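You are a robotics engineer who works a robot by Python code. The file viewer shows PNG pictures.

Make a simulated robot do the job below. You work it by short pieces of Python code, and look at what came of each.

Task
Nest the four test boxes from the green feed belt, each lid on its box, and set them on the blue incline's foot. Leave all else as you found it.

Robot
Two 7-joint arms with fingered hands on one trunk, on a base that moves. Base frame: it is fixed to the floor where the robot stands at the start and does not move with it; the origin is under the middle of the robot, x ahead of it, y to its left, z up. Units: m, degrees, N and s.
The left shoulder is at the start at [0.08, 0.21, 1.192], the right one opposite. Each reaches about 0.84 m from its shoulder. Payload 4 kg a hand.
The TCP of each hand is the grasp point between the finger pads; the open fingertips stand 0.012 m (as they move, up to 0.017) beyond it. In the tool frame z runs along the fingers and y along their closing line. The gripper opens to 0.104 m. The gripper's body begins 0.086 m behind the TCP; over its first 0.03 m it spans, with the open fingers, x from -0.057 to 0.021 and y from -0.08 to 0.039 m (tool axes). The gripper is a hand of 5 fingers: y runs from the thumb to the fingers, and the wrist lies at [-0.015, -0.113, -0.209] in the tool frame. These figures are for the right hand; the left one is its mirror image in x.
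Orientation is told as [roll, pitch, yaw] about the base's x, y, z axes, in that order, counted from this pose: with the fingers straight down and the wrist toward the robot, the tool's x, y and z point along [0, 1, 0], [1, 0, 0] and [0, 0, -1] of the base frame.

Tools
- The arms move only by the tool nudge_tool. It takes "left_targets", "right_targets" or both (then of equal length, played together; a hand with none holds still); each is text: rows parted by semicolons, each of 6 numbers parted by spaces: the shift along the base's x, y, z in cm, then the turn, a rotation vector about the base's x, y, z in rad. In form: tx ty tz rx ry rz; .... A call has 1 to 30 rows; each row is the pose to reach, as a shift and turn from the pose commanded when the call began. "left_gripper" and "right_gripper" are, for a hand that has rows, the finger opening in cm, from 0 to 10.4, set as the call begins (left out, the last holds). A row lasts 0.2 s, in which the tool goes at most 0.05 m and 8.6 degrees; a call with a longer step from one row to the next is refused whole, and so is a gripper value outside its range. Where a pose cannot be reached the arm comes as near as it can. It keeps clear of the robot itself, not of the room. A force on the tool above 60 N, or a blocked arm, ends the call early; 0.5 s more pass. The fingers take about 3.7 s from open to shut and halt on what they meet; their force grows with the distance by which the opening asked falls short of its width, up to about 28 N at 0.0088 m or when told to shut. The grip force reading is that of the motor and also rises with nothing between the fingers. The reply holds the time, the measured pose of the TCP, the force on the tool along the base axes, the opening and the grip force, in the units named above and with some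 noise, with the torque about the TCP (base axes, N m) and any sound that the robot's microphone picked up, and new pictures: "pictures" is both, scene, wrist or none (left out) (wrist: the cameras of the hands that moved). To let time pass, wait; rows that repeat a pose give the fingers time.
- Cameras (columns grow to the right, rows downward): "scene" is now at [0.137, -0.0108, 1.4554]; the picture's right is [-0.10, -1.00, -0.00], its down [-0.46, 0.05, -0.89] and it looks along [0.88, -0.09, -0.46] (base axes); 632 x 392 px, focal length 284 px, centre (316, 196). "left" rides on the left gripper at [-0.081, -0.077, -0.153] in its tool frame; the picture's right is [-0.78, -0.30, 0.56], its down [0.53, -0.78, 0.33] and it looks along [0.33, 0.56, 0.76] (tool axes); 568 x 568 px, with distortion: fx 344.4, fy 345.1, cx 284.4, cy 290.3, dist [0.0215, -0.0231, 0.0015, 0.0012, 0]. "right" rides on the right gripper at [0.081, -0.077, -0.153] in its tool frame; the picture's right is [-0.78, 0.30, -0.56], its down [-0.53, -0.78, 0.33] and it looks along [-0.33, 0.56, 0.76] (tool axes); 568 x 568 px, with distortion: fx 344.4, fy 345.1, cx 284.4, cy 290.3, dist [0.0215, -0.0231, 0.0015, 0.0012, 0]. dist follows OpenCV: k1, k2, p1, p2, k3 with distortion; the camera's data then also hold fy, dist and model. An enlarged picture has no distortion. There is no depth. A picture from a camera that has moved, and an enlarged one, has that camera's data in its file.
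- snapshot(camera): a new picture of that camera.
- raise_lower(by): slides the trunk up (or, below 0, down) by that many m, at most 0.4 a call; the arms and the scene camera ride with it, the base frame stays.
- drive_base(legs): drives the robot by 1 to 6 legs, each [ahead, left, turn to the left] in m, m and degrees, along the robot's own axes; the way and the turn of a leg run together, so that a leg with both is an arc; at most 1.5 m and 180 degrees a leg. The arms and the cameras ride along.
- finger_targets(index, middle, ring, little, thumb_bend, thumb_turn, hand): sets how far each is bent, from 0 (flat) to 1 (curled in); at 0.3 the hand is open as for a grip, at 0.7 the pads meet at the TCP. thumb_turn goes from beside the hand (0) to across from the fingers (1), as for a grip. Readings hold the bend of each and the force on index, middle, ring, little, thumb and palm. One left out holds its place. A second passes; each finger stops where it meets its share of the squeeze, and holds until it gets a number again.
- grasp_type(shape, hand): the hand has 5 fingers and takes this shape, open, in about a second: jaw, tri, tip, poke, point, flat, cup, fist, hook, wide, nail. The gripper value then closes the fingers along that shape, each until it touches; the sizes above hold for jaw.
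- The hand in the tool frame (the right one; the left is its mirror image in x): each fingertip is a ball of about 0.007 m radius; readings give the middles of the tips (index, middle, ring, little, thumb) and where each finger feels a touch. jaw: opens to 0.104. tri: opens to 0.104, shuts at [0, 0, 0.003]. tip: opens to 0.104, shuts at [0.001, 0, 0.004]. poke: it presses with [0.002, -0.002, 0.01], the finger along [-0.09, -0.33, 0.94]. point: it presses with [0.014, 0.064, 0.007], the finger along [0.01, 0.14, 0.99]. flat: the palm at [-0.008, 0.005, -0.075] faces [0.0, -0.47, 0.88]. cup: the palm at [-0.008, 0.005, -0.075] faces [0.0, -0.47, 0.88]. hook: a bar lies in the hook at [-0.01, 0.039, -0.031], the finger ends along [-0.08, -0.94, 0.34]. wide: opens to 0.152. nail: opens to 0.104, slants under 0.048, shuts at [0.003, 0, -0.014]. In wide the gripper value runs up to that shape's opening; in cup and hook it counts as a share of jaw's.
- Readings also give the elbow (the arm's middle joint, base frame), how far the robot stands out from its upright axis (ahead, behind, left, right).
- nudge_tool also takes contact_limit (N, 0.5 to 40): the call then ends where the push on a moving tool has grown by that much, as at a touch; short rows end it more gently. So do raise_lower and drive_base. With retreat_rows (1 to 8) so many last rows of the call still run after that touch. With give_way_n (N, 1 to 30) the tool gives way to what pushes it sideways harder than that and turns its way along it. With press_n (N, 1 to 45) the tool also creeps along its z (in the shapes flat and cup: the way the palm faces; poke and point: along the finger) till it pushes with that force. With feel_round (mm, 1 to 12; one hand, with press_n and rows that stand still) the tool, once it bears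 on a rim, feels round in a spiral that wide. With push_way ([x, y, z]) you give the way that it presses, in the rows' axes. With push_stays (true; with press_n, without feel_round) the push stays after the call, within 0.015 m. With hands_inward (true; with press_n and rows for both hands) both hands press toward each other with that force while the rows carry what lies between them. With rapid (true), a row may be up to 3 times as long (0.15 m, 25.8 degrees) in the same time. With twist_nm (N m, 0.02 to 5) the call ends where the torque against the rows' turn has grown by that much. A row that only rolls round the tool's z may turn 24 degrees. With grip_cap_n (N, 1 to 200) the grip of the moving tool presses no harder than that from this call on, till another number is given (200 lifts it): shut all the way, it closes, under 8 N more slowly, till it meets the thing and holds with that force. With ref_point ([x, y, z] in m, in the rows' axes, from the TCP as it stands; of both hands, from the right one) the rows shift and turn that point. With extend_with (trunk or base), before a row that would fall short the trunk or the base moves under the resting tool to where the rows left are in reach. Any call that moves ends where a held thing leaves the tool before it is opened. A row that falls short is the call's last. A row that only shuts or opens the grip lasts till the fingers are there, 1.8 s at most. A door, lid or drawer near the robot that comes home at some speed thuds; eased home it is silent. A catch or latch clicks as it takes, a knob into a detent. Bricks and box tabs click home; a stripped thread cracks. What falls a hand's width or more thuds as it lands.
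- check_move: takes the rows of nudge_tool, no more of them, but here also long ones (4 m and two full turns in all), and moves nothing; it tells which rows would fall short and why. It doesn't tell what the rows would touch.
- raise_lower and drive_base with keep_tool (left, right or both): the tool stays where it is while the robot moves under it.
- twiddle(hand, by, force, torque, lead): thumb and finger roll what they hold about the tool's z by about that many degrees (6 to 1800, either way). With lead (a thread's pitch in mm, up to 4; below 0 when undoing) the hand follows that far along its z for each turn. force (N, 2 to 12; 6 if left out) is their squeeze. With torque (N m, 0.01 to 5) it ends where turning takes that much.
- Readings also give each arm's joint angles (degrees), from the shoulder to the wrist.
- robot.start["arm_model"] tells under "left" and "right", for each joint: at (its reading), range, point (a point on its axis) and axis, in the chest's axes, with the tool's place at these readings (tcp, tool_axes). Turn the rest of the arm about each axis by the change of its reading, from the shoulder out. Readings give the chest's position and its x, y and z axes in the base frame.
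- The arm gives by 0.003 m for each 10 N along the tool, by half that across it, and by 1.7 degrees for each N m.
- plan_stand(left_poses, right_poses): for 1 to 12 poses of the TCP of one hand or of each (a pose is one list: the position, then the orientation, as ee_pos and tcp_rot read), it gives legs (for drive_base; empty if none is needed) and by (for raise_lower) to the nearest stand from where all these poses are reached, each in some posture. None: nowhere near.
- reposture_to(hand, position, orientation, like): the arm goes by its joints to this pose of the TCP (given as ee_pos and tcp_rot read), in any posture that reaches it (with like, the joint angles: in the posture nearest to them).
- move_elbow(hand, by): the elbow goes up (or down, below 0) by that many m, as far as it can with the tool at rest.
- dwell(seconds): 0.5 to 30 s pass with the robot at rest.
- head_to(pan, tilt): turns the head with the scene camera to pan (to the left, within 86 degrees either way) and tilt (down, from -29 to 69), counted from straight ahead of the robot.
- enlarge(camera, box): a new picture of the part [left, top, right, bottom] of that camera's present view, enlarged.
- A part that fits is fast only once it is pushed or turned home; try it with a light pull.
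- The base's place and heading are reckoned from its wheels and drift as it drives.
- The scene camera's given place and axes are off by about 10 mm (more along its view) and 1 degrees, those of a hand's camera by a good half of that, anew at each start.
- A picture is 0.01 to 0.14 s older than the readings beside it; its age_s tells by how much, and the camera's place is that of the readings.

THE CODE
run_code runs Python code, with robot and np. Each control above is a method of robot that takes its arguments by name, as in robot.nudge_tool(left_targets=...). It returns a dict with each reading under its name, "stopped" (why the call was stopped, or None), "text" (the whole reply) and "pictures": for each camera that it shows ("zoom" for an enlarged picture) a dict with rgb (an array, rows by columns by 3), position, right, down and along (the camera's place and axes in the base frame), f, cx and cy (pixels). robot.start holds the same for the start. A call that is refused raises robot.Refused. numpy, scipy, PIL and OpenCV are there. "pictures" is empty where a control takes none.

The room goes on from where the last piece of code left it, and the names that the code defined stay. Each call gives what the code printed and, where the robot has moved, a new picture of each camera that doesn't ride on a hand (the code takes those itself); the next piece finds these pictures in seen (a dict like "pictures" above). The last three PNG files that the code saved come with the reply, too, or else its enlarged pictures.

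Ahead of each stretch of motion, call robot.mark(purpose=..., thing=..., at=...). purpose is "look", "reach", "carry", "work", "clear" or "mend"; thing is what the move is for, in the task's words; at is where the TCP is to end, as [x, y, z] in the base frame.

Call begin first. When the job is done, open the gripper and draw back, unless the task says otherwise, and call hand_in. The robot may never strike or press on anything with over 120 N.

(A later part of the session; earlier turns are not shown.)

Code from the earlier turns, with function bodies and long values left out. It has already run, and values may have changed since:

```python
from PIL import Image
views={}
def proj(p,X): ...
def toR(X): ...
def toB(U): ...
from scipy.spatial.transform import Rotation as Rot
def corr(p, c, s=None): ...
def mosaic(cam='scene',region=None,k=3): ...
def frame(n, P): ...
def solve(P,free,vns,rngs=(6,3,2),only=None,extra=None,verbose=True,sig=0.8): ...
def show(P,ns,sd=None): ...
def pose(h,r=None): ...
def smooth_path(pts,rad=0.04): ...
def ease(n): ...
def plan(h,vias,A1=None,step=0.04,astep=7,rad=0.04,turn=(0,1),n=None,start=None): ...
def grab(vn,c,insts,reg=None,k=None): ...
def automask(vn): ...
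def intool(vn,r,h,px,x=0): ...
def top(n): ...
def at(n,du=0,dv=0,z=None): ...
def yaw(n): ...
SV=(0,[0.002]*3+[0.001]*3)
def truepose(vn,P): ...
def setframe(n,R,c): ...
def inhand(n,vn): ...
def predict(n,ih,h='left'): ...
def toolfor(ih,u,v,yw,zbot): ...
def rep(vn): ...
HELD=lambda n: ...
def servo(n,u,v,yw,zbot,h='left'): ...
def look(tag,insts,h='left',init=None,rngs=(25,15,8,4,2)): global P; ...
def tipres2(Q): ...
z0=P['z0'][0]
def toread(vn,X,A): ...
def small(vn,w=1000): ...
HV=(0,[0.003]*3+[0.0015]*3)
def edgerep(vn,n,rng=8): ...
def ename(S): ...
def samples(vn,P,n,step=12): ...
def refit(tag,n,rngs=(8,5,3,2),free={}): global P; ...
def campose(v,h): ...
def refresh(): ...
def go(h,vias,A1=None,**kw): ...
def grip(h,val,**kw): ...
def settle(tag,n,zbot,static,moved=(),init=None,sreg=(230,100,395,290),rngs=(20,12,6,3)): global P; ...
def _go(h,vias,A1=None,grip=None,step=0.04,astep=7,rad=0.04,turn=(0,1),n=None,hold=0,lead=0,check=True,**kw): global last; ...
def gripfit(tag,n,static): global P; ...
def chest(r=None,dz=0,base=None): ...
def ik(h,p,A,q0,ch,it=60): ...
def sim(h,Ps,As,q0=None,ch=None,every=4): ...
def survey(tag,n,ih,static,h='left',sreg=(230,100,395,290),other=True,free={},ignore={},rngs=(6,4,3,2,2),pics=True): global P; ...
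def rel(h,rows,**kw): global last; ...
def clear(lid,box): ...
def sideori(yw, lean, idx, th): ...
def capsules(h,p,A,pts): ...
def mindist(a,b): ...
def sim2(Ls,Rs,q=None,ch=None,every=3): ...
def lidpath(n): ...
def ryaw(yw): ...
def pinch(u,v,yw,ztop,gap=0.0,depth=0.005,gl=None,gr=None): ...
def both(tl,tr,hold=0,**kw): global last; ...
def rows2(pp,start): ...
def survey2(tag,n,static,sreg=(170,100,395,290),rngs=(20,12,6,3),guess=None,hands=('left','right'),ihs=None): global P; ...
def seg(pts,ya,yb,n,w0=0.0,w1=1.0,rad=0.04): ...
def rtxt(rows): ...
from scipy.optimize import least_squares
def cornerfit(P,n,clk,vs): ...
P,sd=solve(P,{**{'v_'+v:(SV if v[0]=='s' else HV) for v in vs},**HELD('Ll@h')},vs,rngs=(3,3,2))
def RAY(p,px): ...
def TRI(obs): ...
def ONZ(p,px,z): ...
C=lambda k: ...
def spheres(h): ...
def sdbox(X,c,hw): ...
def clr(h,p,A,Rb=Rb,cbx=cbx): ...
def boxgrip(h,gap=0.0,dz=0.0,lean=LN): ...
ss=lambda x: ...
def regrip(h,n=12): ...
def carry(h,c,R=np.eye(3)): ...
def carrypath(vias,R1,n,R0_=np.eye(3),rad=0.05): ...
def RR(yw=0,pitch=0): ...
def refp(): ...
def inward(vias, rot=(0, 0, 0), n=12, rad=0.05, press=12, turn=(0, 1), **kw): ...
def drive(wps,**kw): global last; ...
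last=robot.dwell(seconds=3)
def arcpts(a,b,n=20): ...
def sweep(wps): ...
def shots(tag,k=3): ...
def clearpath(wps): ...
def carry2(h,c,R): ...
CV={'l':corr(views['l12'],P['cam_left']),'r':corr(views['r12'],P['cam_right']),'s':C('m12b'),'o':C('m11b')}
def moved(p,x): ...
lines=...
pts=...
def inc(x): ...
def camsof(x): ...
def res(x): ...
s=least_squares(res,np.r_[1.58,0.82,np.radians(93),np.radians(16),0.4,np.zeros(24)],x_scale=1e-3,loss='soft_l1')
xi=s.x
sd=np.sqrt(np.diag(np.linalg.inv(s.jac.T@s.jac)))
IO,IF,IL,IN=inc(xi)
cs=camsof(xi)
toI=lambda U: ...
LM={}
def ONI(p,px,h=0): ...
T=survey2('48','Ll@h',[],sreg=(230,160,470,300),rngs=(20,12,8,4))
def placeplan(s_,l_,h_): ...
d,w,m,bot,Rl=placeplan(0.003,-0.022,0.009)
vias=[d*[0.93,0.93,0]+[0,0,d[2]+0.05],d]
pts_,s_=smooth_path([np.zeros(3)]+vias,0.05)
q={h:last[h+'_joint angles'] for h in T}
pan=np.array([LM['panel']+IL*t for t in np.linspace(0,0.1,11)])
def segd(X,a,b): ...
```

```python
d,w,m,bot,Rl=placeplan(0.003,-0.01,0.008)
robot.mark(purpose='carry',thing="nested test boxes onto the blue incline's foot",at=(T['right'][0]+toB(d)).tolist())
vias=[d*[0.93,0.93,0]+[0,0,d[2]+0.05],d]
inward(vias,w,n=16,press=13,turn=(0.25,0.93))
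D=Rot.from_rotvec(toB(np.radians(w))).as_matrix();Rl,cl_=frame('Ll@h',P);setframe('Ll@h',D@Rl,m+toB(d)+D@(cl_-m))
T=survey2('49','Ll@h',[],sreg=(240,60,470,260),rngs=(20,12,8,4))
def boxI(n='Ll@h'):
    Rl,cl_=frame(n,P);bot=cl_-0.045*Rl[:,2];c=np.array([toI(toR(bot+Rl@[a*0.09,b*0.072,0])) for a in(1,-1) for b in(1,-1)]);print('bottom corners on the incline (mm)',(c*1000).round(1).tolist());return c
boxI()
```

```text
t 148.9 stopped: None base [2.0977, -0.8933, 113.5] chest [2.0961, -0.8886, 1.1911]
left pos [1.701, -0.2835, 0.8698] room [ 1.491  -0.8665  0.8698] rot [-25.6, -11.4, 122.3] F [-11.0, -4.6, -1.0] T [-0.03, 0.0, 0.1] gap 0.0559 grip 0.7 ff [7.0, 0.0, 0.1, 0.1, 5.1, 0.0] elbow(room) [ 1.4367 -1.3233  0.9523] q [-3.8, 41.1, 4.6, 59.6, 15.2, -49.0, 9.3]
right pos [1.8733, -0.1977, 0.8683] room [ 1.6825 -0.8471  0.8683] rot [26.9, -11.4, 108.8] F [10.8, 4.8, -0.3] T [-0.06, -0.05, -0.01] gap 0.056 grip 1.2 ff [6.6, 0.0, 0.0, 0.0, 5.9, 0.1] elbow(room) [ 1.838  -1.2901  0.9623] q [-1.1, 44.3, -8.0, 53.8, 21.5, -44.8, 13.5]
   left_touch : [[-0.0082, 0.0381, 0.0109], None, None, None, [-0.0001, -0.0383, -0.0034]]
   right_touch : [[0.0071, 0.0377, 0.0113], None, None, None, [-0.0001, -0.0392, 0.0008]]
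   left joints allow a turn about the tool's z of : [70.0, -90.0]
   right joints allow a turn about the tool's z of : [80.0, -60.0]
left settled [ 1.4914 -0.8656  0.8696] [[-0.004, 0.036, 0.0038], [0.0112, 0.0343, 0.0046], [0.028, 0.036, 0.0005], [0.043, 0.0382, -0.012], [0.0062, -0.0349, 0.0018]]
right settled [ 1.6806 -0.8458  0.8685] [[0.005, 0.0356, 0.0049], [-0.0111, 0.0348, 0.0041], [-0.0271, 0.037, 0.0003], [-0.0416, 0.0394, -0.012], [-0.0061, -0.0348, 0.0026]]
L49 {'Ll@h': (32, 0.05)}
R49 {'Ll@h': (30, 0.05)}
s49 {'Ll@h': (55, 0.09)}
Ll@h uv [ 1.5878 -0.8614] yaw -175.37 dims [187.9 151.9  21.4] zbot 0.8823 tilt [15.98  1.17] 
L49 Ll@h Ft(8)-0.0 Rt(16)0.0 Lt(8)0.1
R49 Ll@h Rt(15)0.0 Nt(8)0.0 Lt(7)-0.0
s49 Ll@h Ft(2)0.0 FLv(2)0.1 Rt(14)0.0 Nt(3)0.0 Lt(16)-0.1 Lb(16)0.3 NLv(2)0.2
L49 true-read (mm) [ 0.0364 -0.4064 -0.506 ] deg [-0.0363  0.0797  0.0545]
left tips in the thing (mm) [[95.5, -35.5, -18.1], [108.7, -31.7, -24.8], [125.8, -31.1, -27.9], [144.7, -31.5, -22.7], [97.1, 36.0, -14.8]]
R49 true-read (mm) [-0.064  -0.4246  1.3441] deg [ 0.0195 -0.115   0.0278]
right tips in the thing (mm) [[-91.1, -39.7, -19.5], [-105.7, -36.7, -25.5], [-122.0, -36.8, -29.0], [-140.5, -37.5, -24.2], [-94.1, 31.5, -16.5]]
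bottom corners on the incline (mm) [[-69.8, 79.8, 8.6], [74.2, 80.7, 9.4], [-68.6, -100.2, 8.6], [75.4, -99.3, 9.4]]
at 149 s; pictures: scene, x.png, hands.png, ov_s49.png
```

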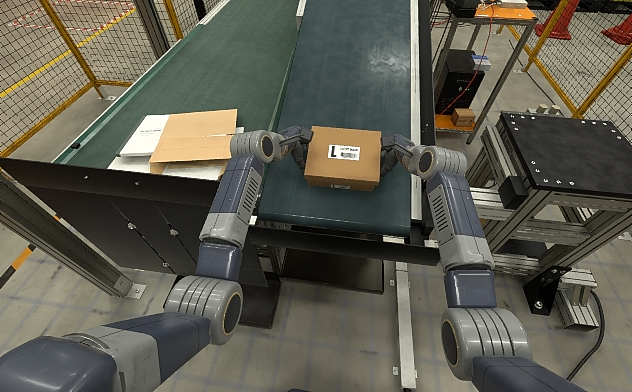

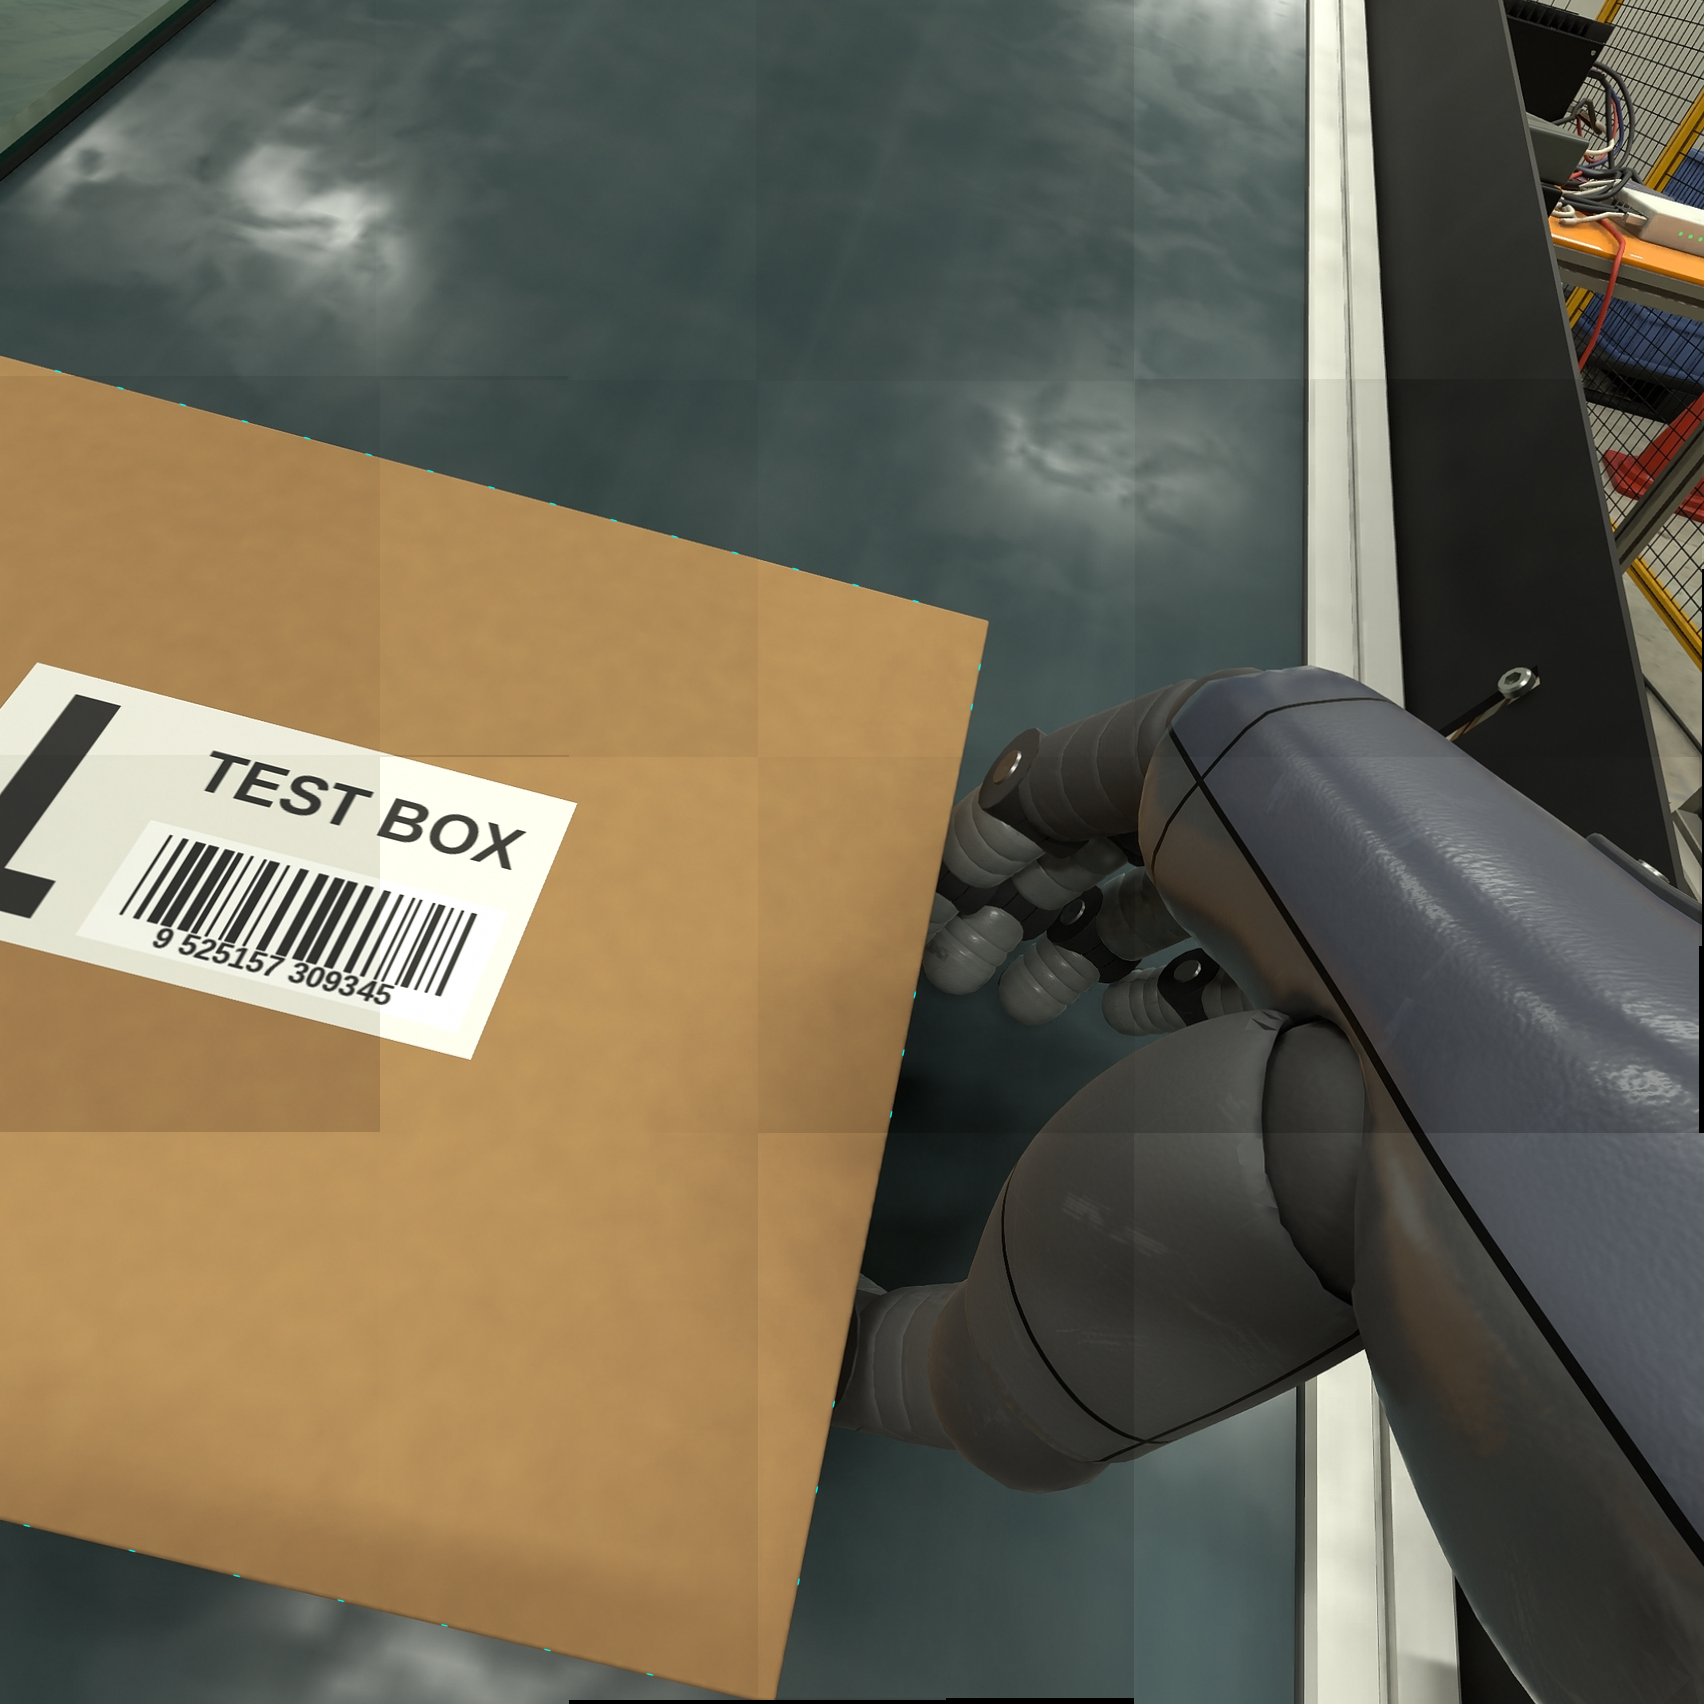

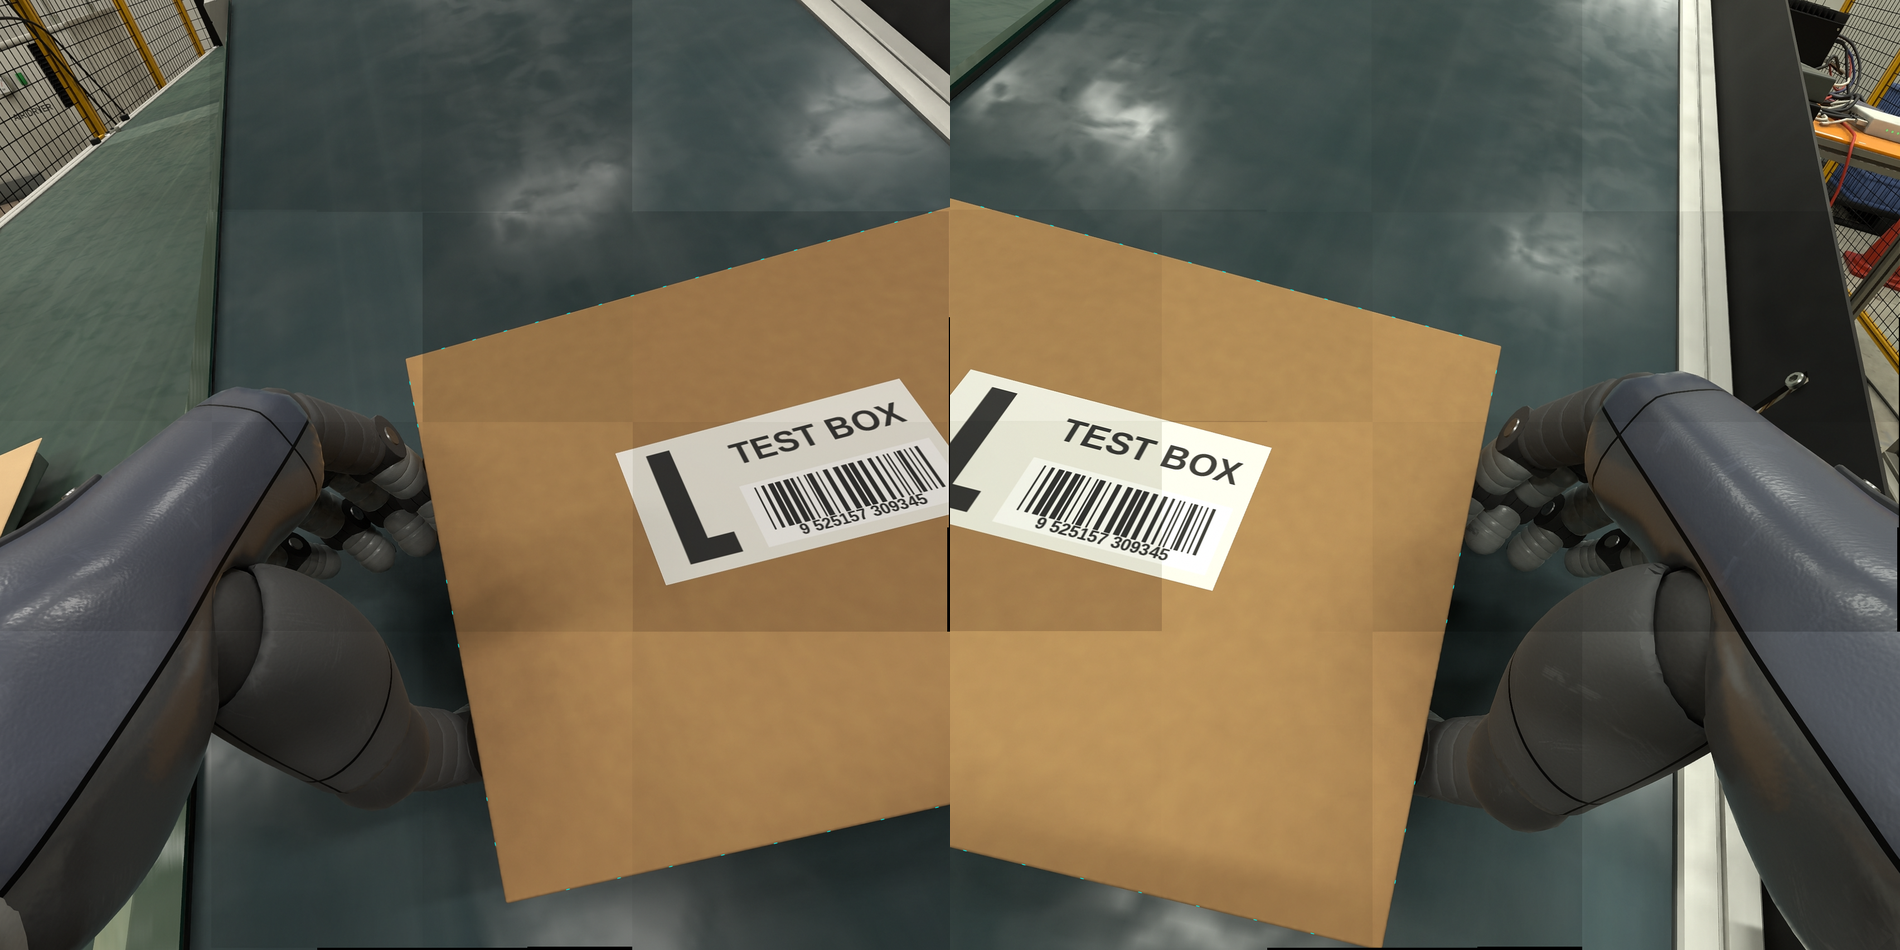

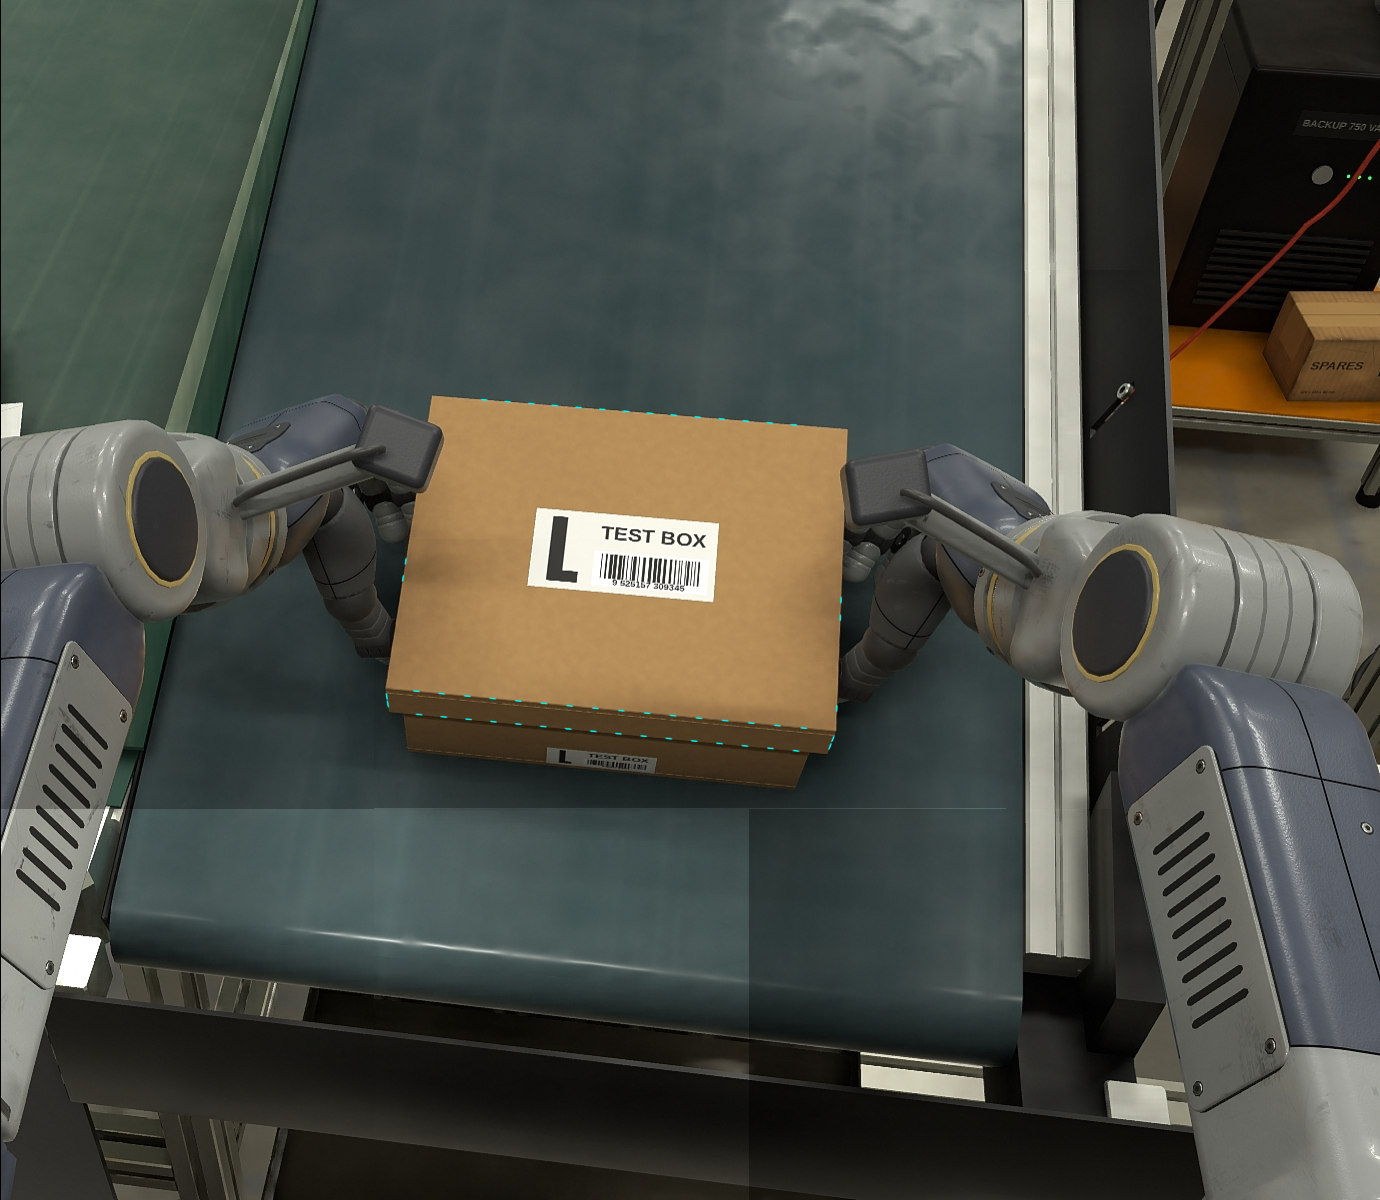

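```python
t_=rtxt([(-IN*x).tolist() for x in(2,5.5,8.5,10,10,10)])
both(t_,t_,hands_inward=True,press_n=10,ref_point=refp())
for h in('left','right'): print(h,'force along slope, left, normal',toR(np.array(last[h+'_mean force']))@np.array([IF,IL,IN]).T,'moved',(toR(pose(h)[0]-T[h][0])@np.array([IF,IL,IN]).T*1000).round(1))
```

```text
t 150.2 stopped: None base [2.0977, -0.8934, 113.5] chest [2.0961, -0.8896, 1.1928]
left pos [1.6987, -0.2801, 0.864] room [ 1.49   -0.8625  0.864 ] rot [-25.9, -11.7, 122.3] F [-8.8, -5.3, 3.7] T [-0.02, 0.04, 0.04] gap 0.0559 grip 0.5 ff [5.5, 0.0, 0.1, 0.0, 4.6, 0.0] elbow(room) [ 1.4369 -1.323   0.9538] q [-3.5, 41.4, 4.6, 57.3, 16.2, -46.9, 8.0]
right pos [1.8714, -0.195, 0.8618] room [ 1.6817 -0.8439  0.8618] rot [27.0, -11.8, 108.8] F [9.5, 3.9, 3.6] T [-0.01, 0.02, -0.05] gap 0.0561 grip 0.8 ff [5.1, 0.0, 0.1, 0.1, 4.7, 0.0] elbow(room) [ 1.841  -1.2898  0.9647] q [-1.1, 44.6, -7.9, 51.6, 22.6, -42.8, 12.1]
   left_mean force : [-8.72, -6.06, 2.85]
   left_touch : [[-0.008, 0.0377, 0.0118], None, None, None, [0.0001, -0.0394, 0.003]]
   right_mean force : [9.83, 3.47, 3.03]
   right_touch : [[0.0086, 0.0381, 0.0109], None, None, None, [-0.0008, -0.0387, 0.0049]]
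   left joints allow a turn about the tool's z of : [70.0, -90.0]
   right joints allow a turn about the tool's z of : [80.0, -60.0]
left settled [ 1.4908 -0.8616  0.8627] [[-0.0044, 0.0361, 0.0036], [0.0112, 0.0343, 0.0046], [0.028, 0.036, 0.0005], [0.043, 0.0382, -0.012], [0.0045, -0.0357, 0.0019]]
right settled [ 1.6822 -0.8433  0.8608] [[0.005, 0.0366, 0.0043], [-0.0111, 0.0348, 0.0041], [-0.0271, 0.037, 0.0003], [-0.0416, 0.0394, -0.012], [-0.0049, -0.0361, 0.0022]]
left force along slope, left, normal [-0.9768 10.4627  3.2345] moved [ 2.6  0.3 -7.3]
right force along slope, left, normal [ -0.1453 -10.3762   3.188 ] moved [ 0.3 -1.9 -9.4]
at 150 s; pictures: scene
```

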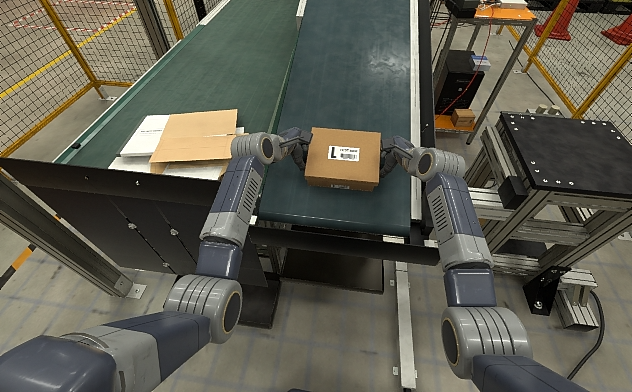

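```python
robot.mark(purpose='clear',thing='nested test boxes',at=(pose('right')[0]+toB([0.035,-0.2,0.13])).tolist())
T0={h:pose(h) for h in T}
both(rtxt([(IL*x+IN*y).tolist() for x,y in((3,0.3),(9,1),(17,1.5),(22,2))]),rtxt([(-IL*x+IN*y).tolist() for x,y in((3,0.3),(9,1),(17,1.5),(22,2))]))
Rl,cl_=frame('Ll@h',P);setframe('Ll@h',Rl,cl_-toB(IN)*0.007)
T=survey2('50','Ll@h',[],sreg=(240,60,470,260),rngs=(20,12,8,4));boxI()
```

```text
t 152.2 stopped: None base [2.0977, -0.8934, 113.5] chest [2.0965, -0.8885, 1.1918]
left pos [1.6821, -0.2876, 0.8619] room [ 1.4719 -0.8636  0.8619] rot [-26.1, -11.5, 122.0] F [-0.6, -0.1, 0.3] T [0.0, 0.0, 0.0] gap 0.0571 grip 0.1 ff [0.1, 0.0, 0.0, 0.0, 0.1, 0.1] elbow(room) [ 1.4305 -1.3239  0.9541] q [-1.4, 41.3, 4.9, 57.7, 18.8, -48.2, 4.8]
right pos [1.8877, -0.1903, 0.8611] room [ 1.6986 -0.8453  0.8611] rot [27.2, -11.6, 109.1] F [0.4, 0.3, -0.9] T [0.0, -0.02, -0.01] gap 0.057 grip 0.2 ff [0.0, 0.0, 0.1, 0.1, 0.0, 0.0] elbow(room) [ 1.8485 -1.2907  0.9649] q [0.9, 44.0, -7.7, 52.6, 25.0, -44.2, 9.1]
   left joints allow a turn about the tool's z of : [60.0, -90.0]
   right joints allow a turn about the tool's z of : [80.0, -60.0]
left settled [ 1.4722 -0.8639  0.8621] [[-0.0062, 0.0364, 0.0041], [0.0108, 0.0369, 0.0038], [0.028, 0.036, 0.0005], [0.043, 0.0382, -0.012], [0.0004, -0.0369, 0.0026]]
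right settled [ 1.6975 -0.8434  0.8606] [[0.0058, 0.0366, 0.0044], [-0.0115, 0.0354, 0.0035], [-0.0271, 0.037, 0.0003], [-0.0416, 0.0394, -0.012], [-0.0003, -0.0374, 0.0024]]
L50 {'Ll@h': (36, 0.06)}
R50 {'Ll@h': (59, 0.23)}
s50 {'Ll@h': (71, 0.05)}
Ll@h uv [ 1.5871 -0.8592] yaw -175.32 dims [187.9 151.9  21.4] zbot 0.8763 tilt [15.89  1.19] 
L50 Ll@h Ft(16)0.0 Rt(14)0.0 Lt(6)0.0
R50 Ll@h Rt(14)0.0 Nt(16)-0.0 Nb(16)0.6 NRv(6)-0.7 Lt(5)0.1 NLv(2)0.1
s50 Ll@h Ft(10)0.0 FLv(2)0.1 Rt(16)0.0 Nt(9)0.0 Lt(16)-0.0 Lb(16)0.3 NLv(2)0.1
L50 true-read (mm) [ 0.2021 -0.6593 -0.2805] deg [-0.0297  0.0656  0.0834]
left tips in the thing (mm) [[111.5, -36.7, -18.8], [127.1, -35.0, -25.5], [143.9, -31.9, -29.4], [162.9, -32.4, -24.3], [110.0, 36.8, -14.6]]
R50 true-read (mm) [-0.1173 -0.5851  1.4981] deg [ 0.0421 -0.0895 -0.0193]
right tips in the thing (mm) [[-107.9, -38.9, -19.8], [-123.6, -35.5, -26.4], [-139.1, -35.2, -30.3], [-157.7, -36.0, -25.7], [-106.4, 35.2, -15.0]]
bottom corners on the incline (mm) [[-69.4, 80.2, 2.3], [74.6, 81.3, 2.9], [-68.1, -99.8, 2.3], [75.9, -98.7, 2.9]]
at 152 s; pictures: scene, x.png, hands.png, ov_s50.png
```

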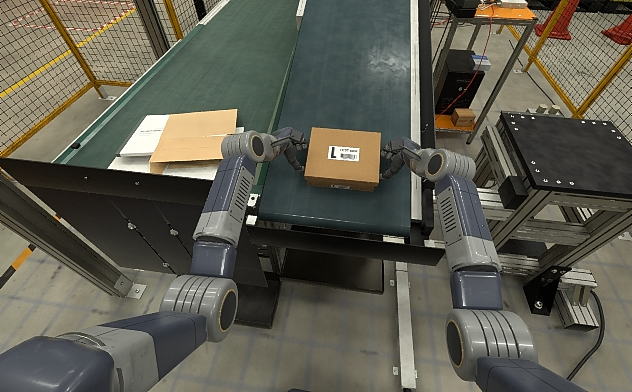

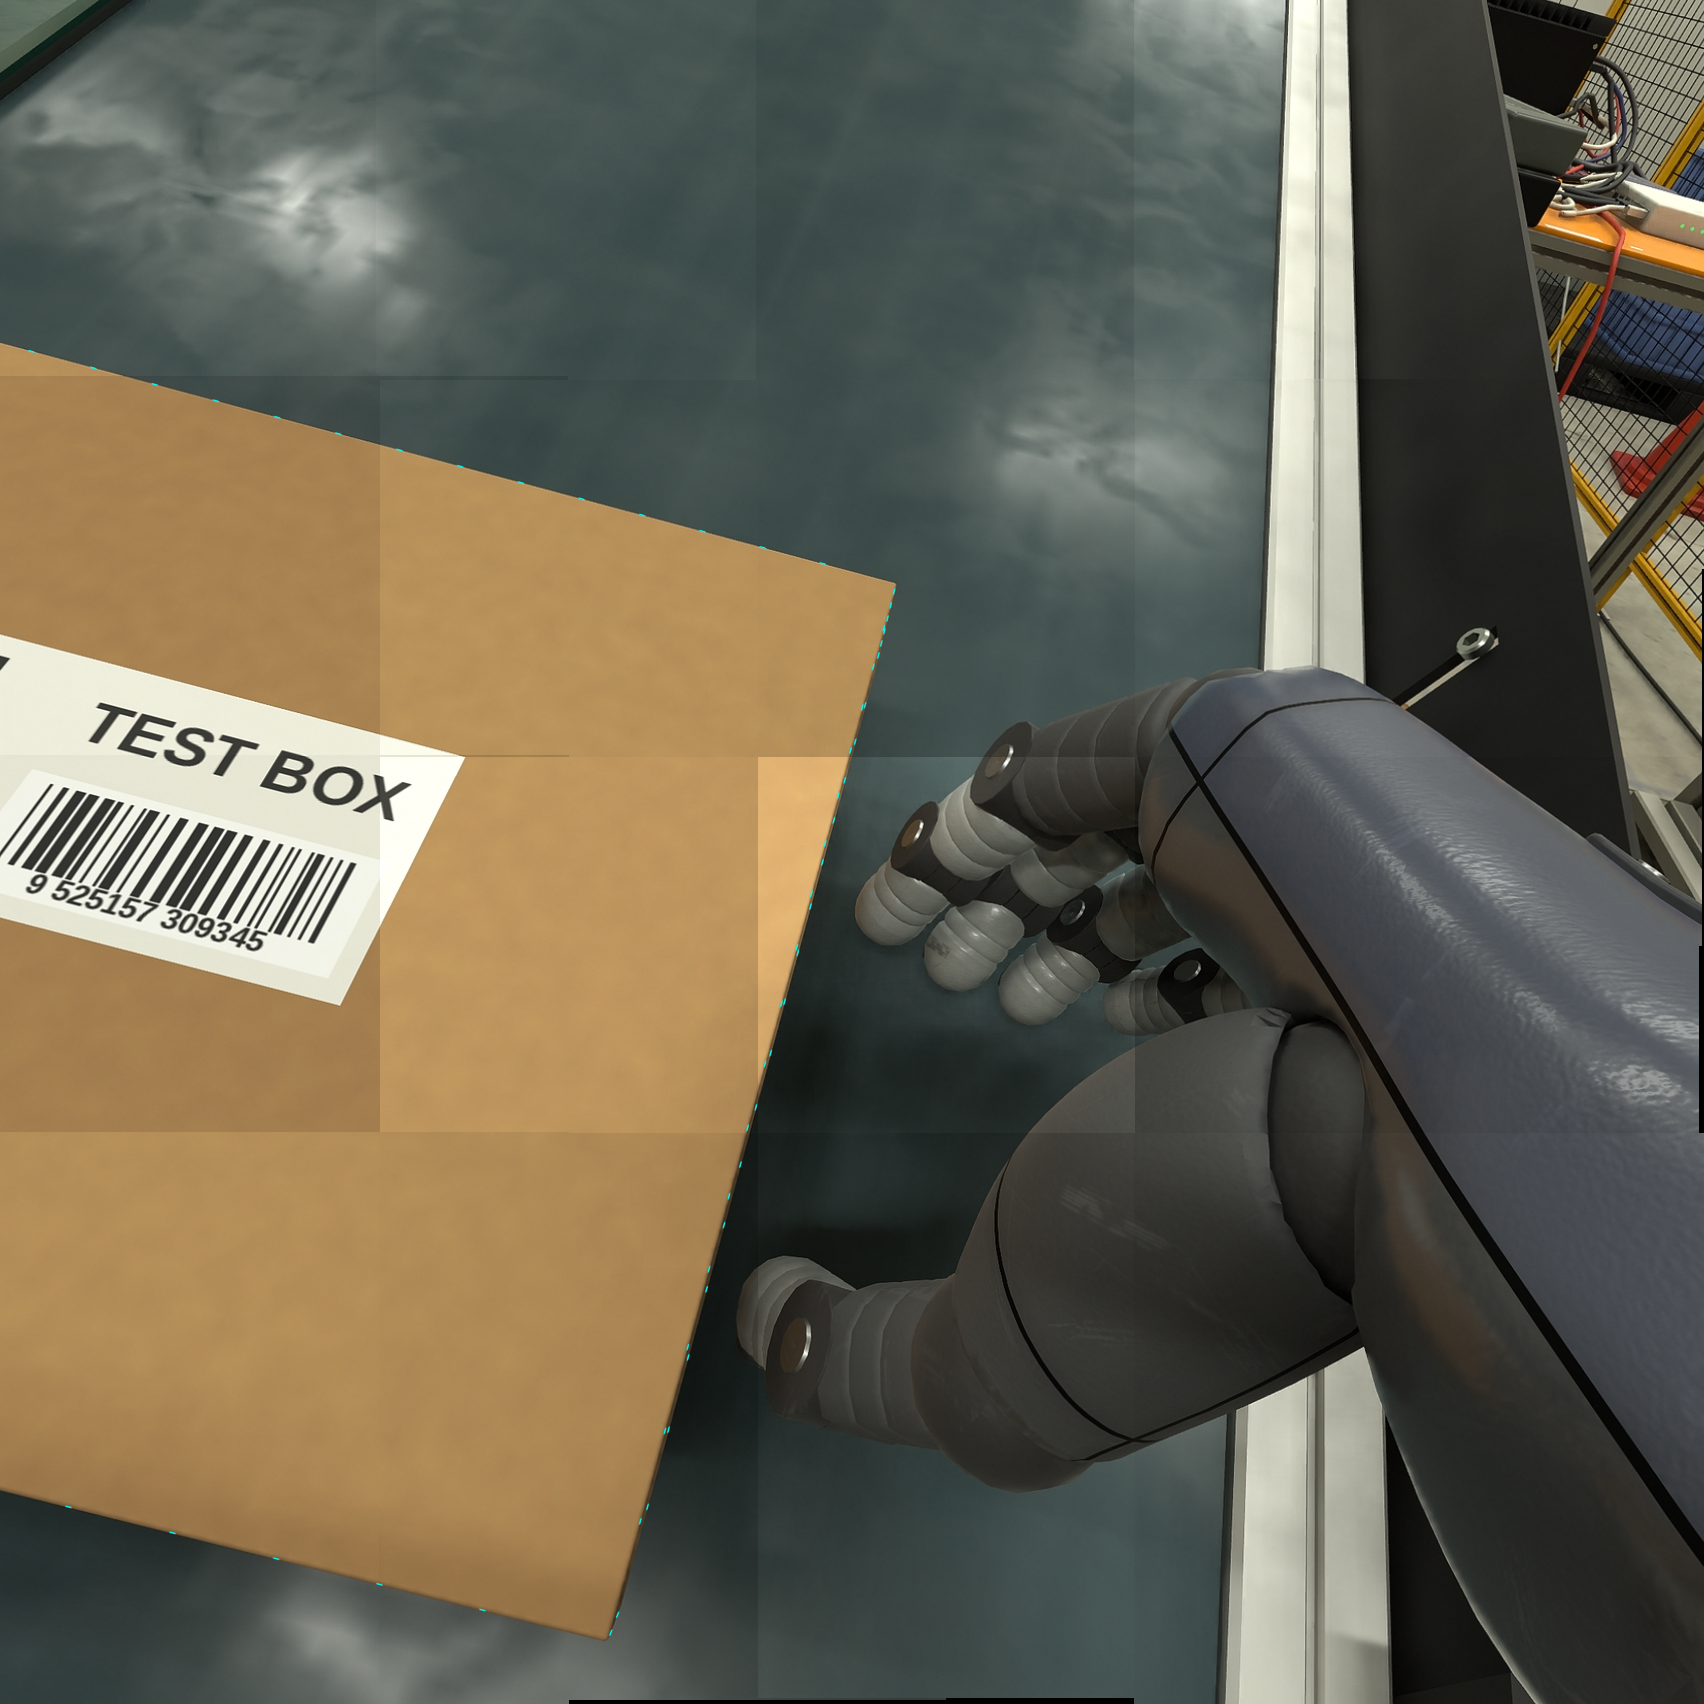

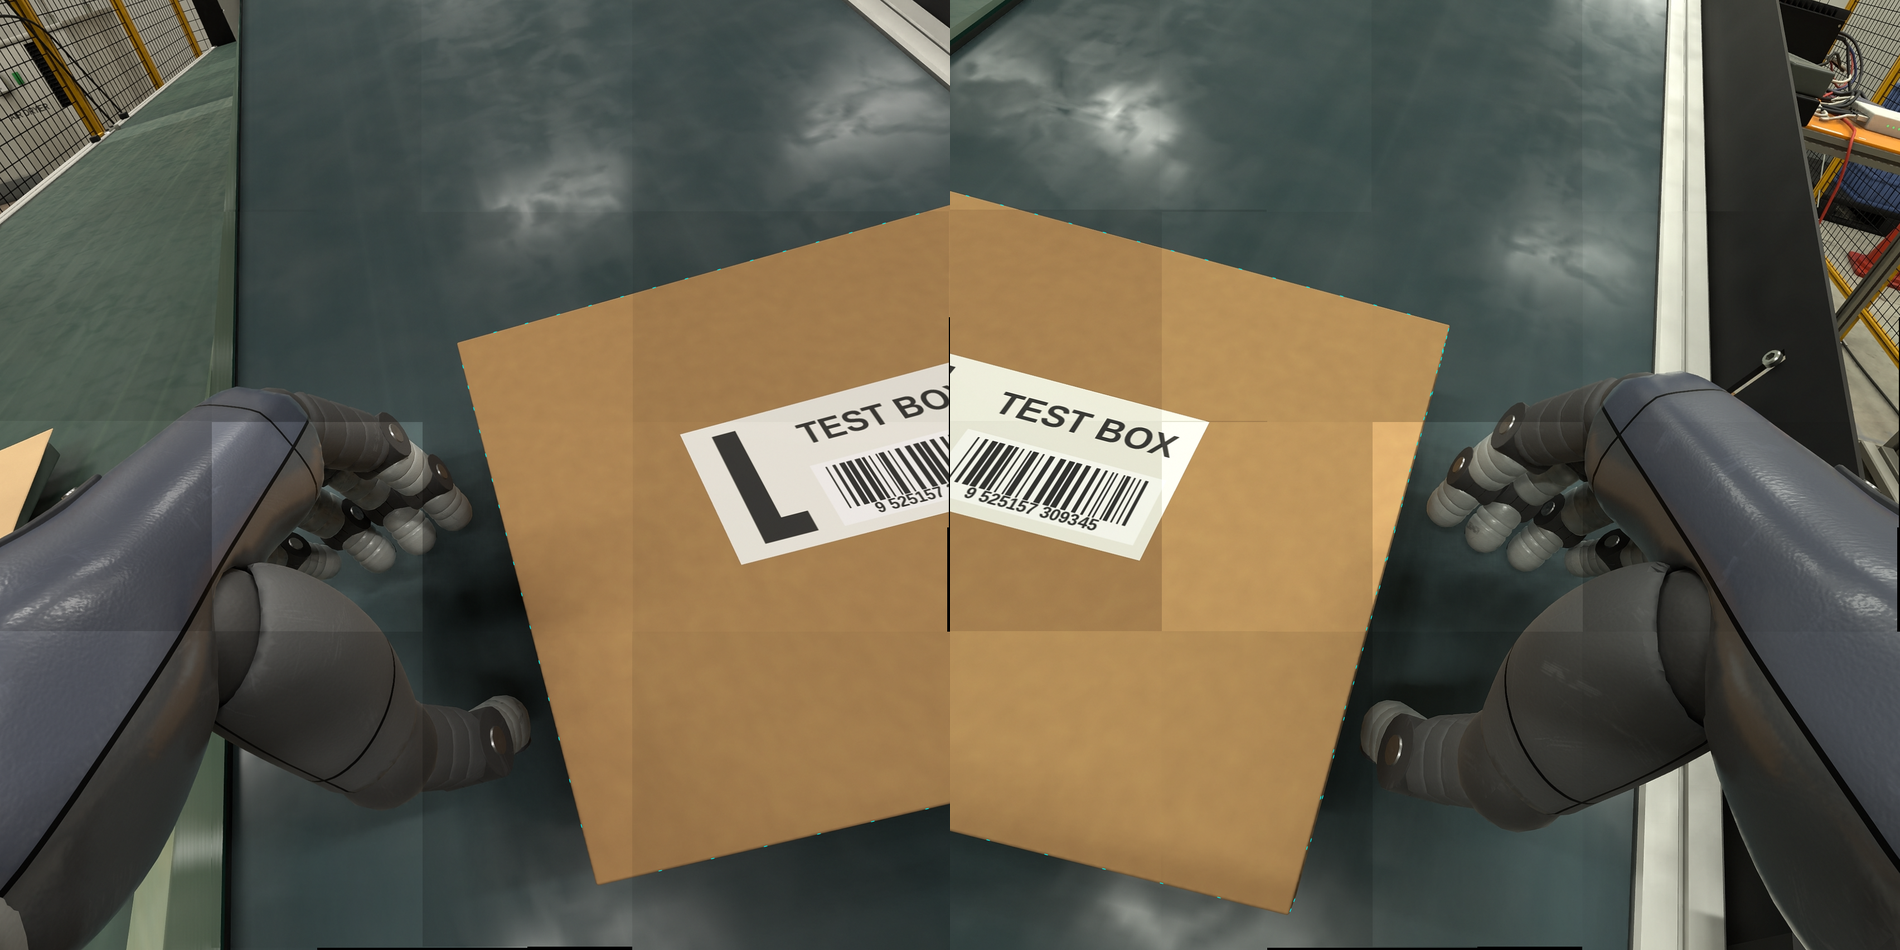

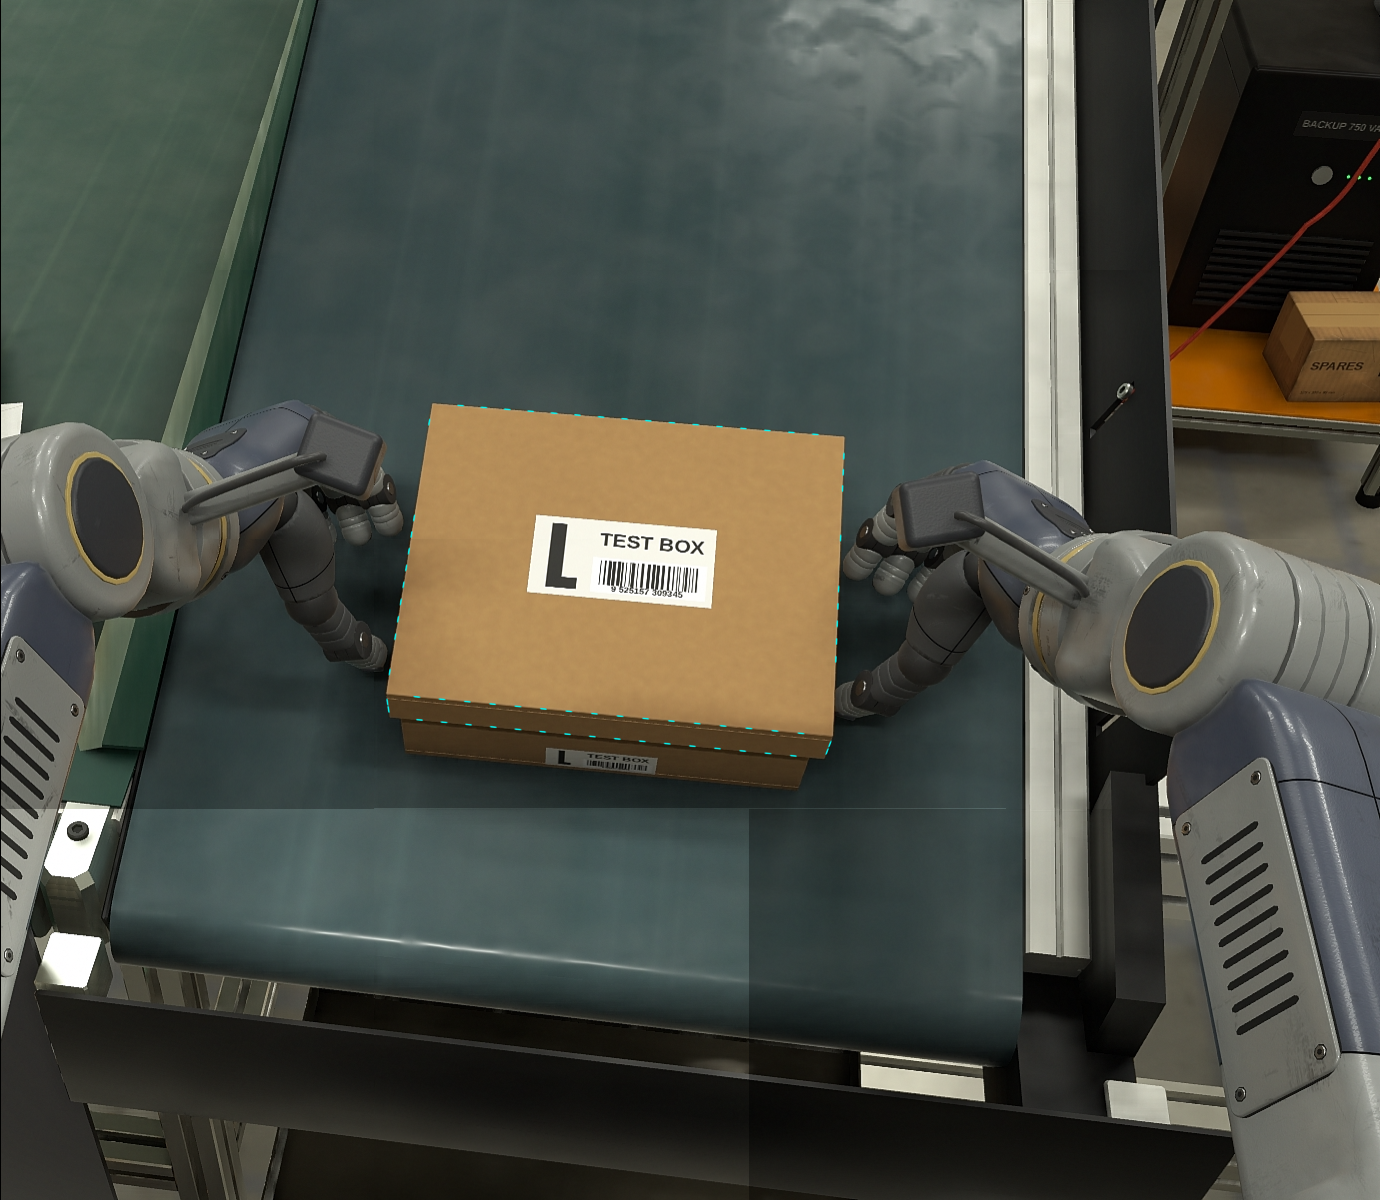

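```python
back=-np.array([IF[0],IF[1],0])/np.hypot(*IF[:2]);tx={};pl={}
for h,s in(('left',1),('right',-1)):
    p0=toR(pose(h)[0]);tx[h],Ps,As=plan(h,[p0+IN*0.025+s*IL*0.008,p0+IN*0.09+s*IL*0.01,p0+back*0.22+[0,0,0.12]+IL*(s*0.01-0.015)],n=13,rad=0.04);pl[h]=list(zip(Ps,As))
    Rl,cl_=frame('Ll@h',P);Rb_=Rl@np.array([[0,1,0],[-1,0,0],[0,0,1]]);print(h,np.array([clr(h,a,b,Rb_,cl_-0.045*Rl[:,2])[:3] for a,b in pl[h]]).min(0))
q_=last['left_joint angles'];o=[]
for a,b in pl['left']: q_,er,J=ik('left',a,b,q_,chest());o.append([segd(pan,J[3],J[5])-0.048,np.linalg.norm(pan-J[5],axis=1).min()-0.065,segd(pan,J[5],toR(a+b@[0.017,0,-0.03]))-0.045])
print(np.min(o,0),q_);assert np.min(o)>0.02
both(tx['left'],tx['right'],left_gripper=10.4,right_gripper=10.4)
grab('s51','scene',['Ll@h'],(240,60,470,260));P['v_s51']=P['v_s50'].copy();P,sd=solve(P,HELD('Ll@h'),['s51'],rngs=(6,4,3),verbose=False);show(P,['Ll@h']);boxI()
Image.fromarray(views['s51']['rgb']).save('b.png');shots('13')
```

```text
left [14.4876 12.6564 14.595 ]
right [10.9432  9.5277 11.5036]
[0.0497 0.0393 0.0544] [ -3.5457  18.1095   4.0681 120.2887  13.6635 -85.6859  19.2362]
t 155.2 stopped: None base [2.0977, -0.8933, 113.5] chest [2.0973, -0.8911, 1.1906]
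left pos [1.7815, -0.4848, 0.9829] room [ 1.4951 -1.0832  0.9829] rot [-26.1, -11.6, 122.0] F [-1.0, 0.3, 0.5] T [-0.01, -0.01, -0.02] gap 0.1039 grip 0.1 ff [0.0, 0.0, 0.0, 0.0, 0.0, 0.0] elbow(room) [ 1.435  -1.4358  0.9008] q [-3.8, 17.9, 3.8, 120.6, 13.2, -85.6, 19.6]
right pos [2.0032, -0.3787, 0.982] room [ 1.74   -1.0623  0.982 ] rot [27.2, -11.6, 109.0] F [0.4, 0.4, 0.3] T [0.01, 0.03, -0.01] gap 0.0976 grip 0.0 ff [0.0, 0.0, 0.0, 0.0, 0.0, 0.0] elbow(room) [ 1.86   -1.4063  0.9022] q [6.9, 19.2, -6.5, 117.8, 19.6, -83.8, 19.4]
   left joints allow a turn about the tool's z of : [220.0, -210.0]
   right joints allow a turn about the tool's z of : [210.0, -210.0]
left settled [ 1.495  -1.0819  0.9827] [[-0.0058, 0.0573, 0.0034], [0.0108, 0.0596, 0.004], [0.0288, 0.0584, -0.0005], [0.0422, 0.0531, -0.0174], [-0.0004, -0.0593, 0.0018]]
right settled [ 1.7387 -1.0615  0.9817] [[0.006, 0.0544, 0.0042], [-0.0107, 0.0587, 0.0039], [-0.0284, 0.0598, -0.0001], [-0.0425, 0.0549, -0.0184], [0.0, -0.059, 0.0011]]
Ll@h uv [ 1.5872 -0.8593] yaw -175.32 dims [187.9 151.9  21.4] zbot 0.8764 tilt [15.87  1.18] 
bottom corners on the incline (mm) [[-69.5, 80.1, 2.4], [74.5, 81.2, 3.0], [-68.2, -99.9, 2.4], [75.8, -98.8, 3.0]]
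at 164 s; pictures: scene, b.png, a.png, hands.png
```

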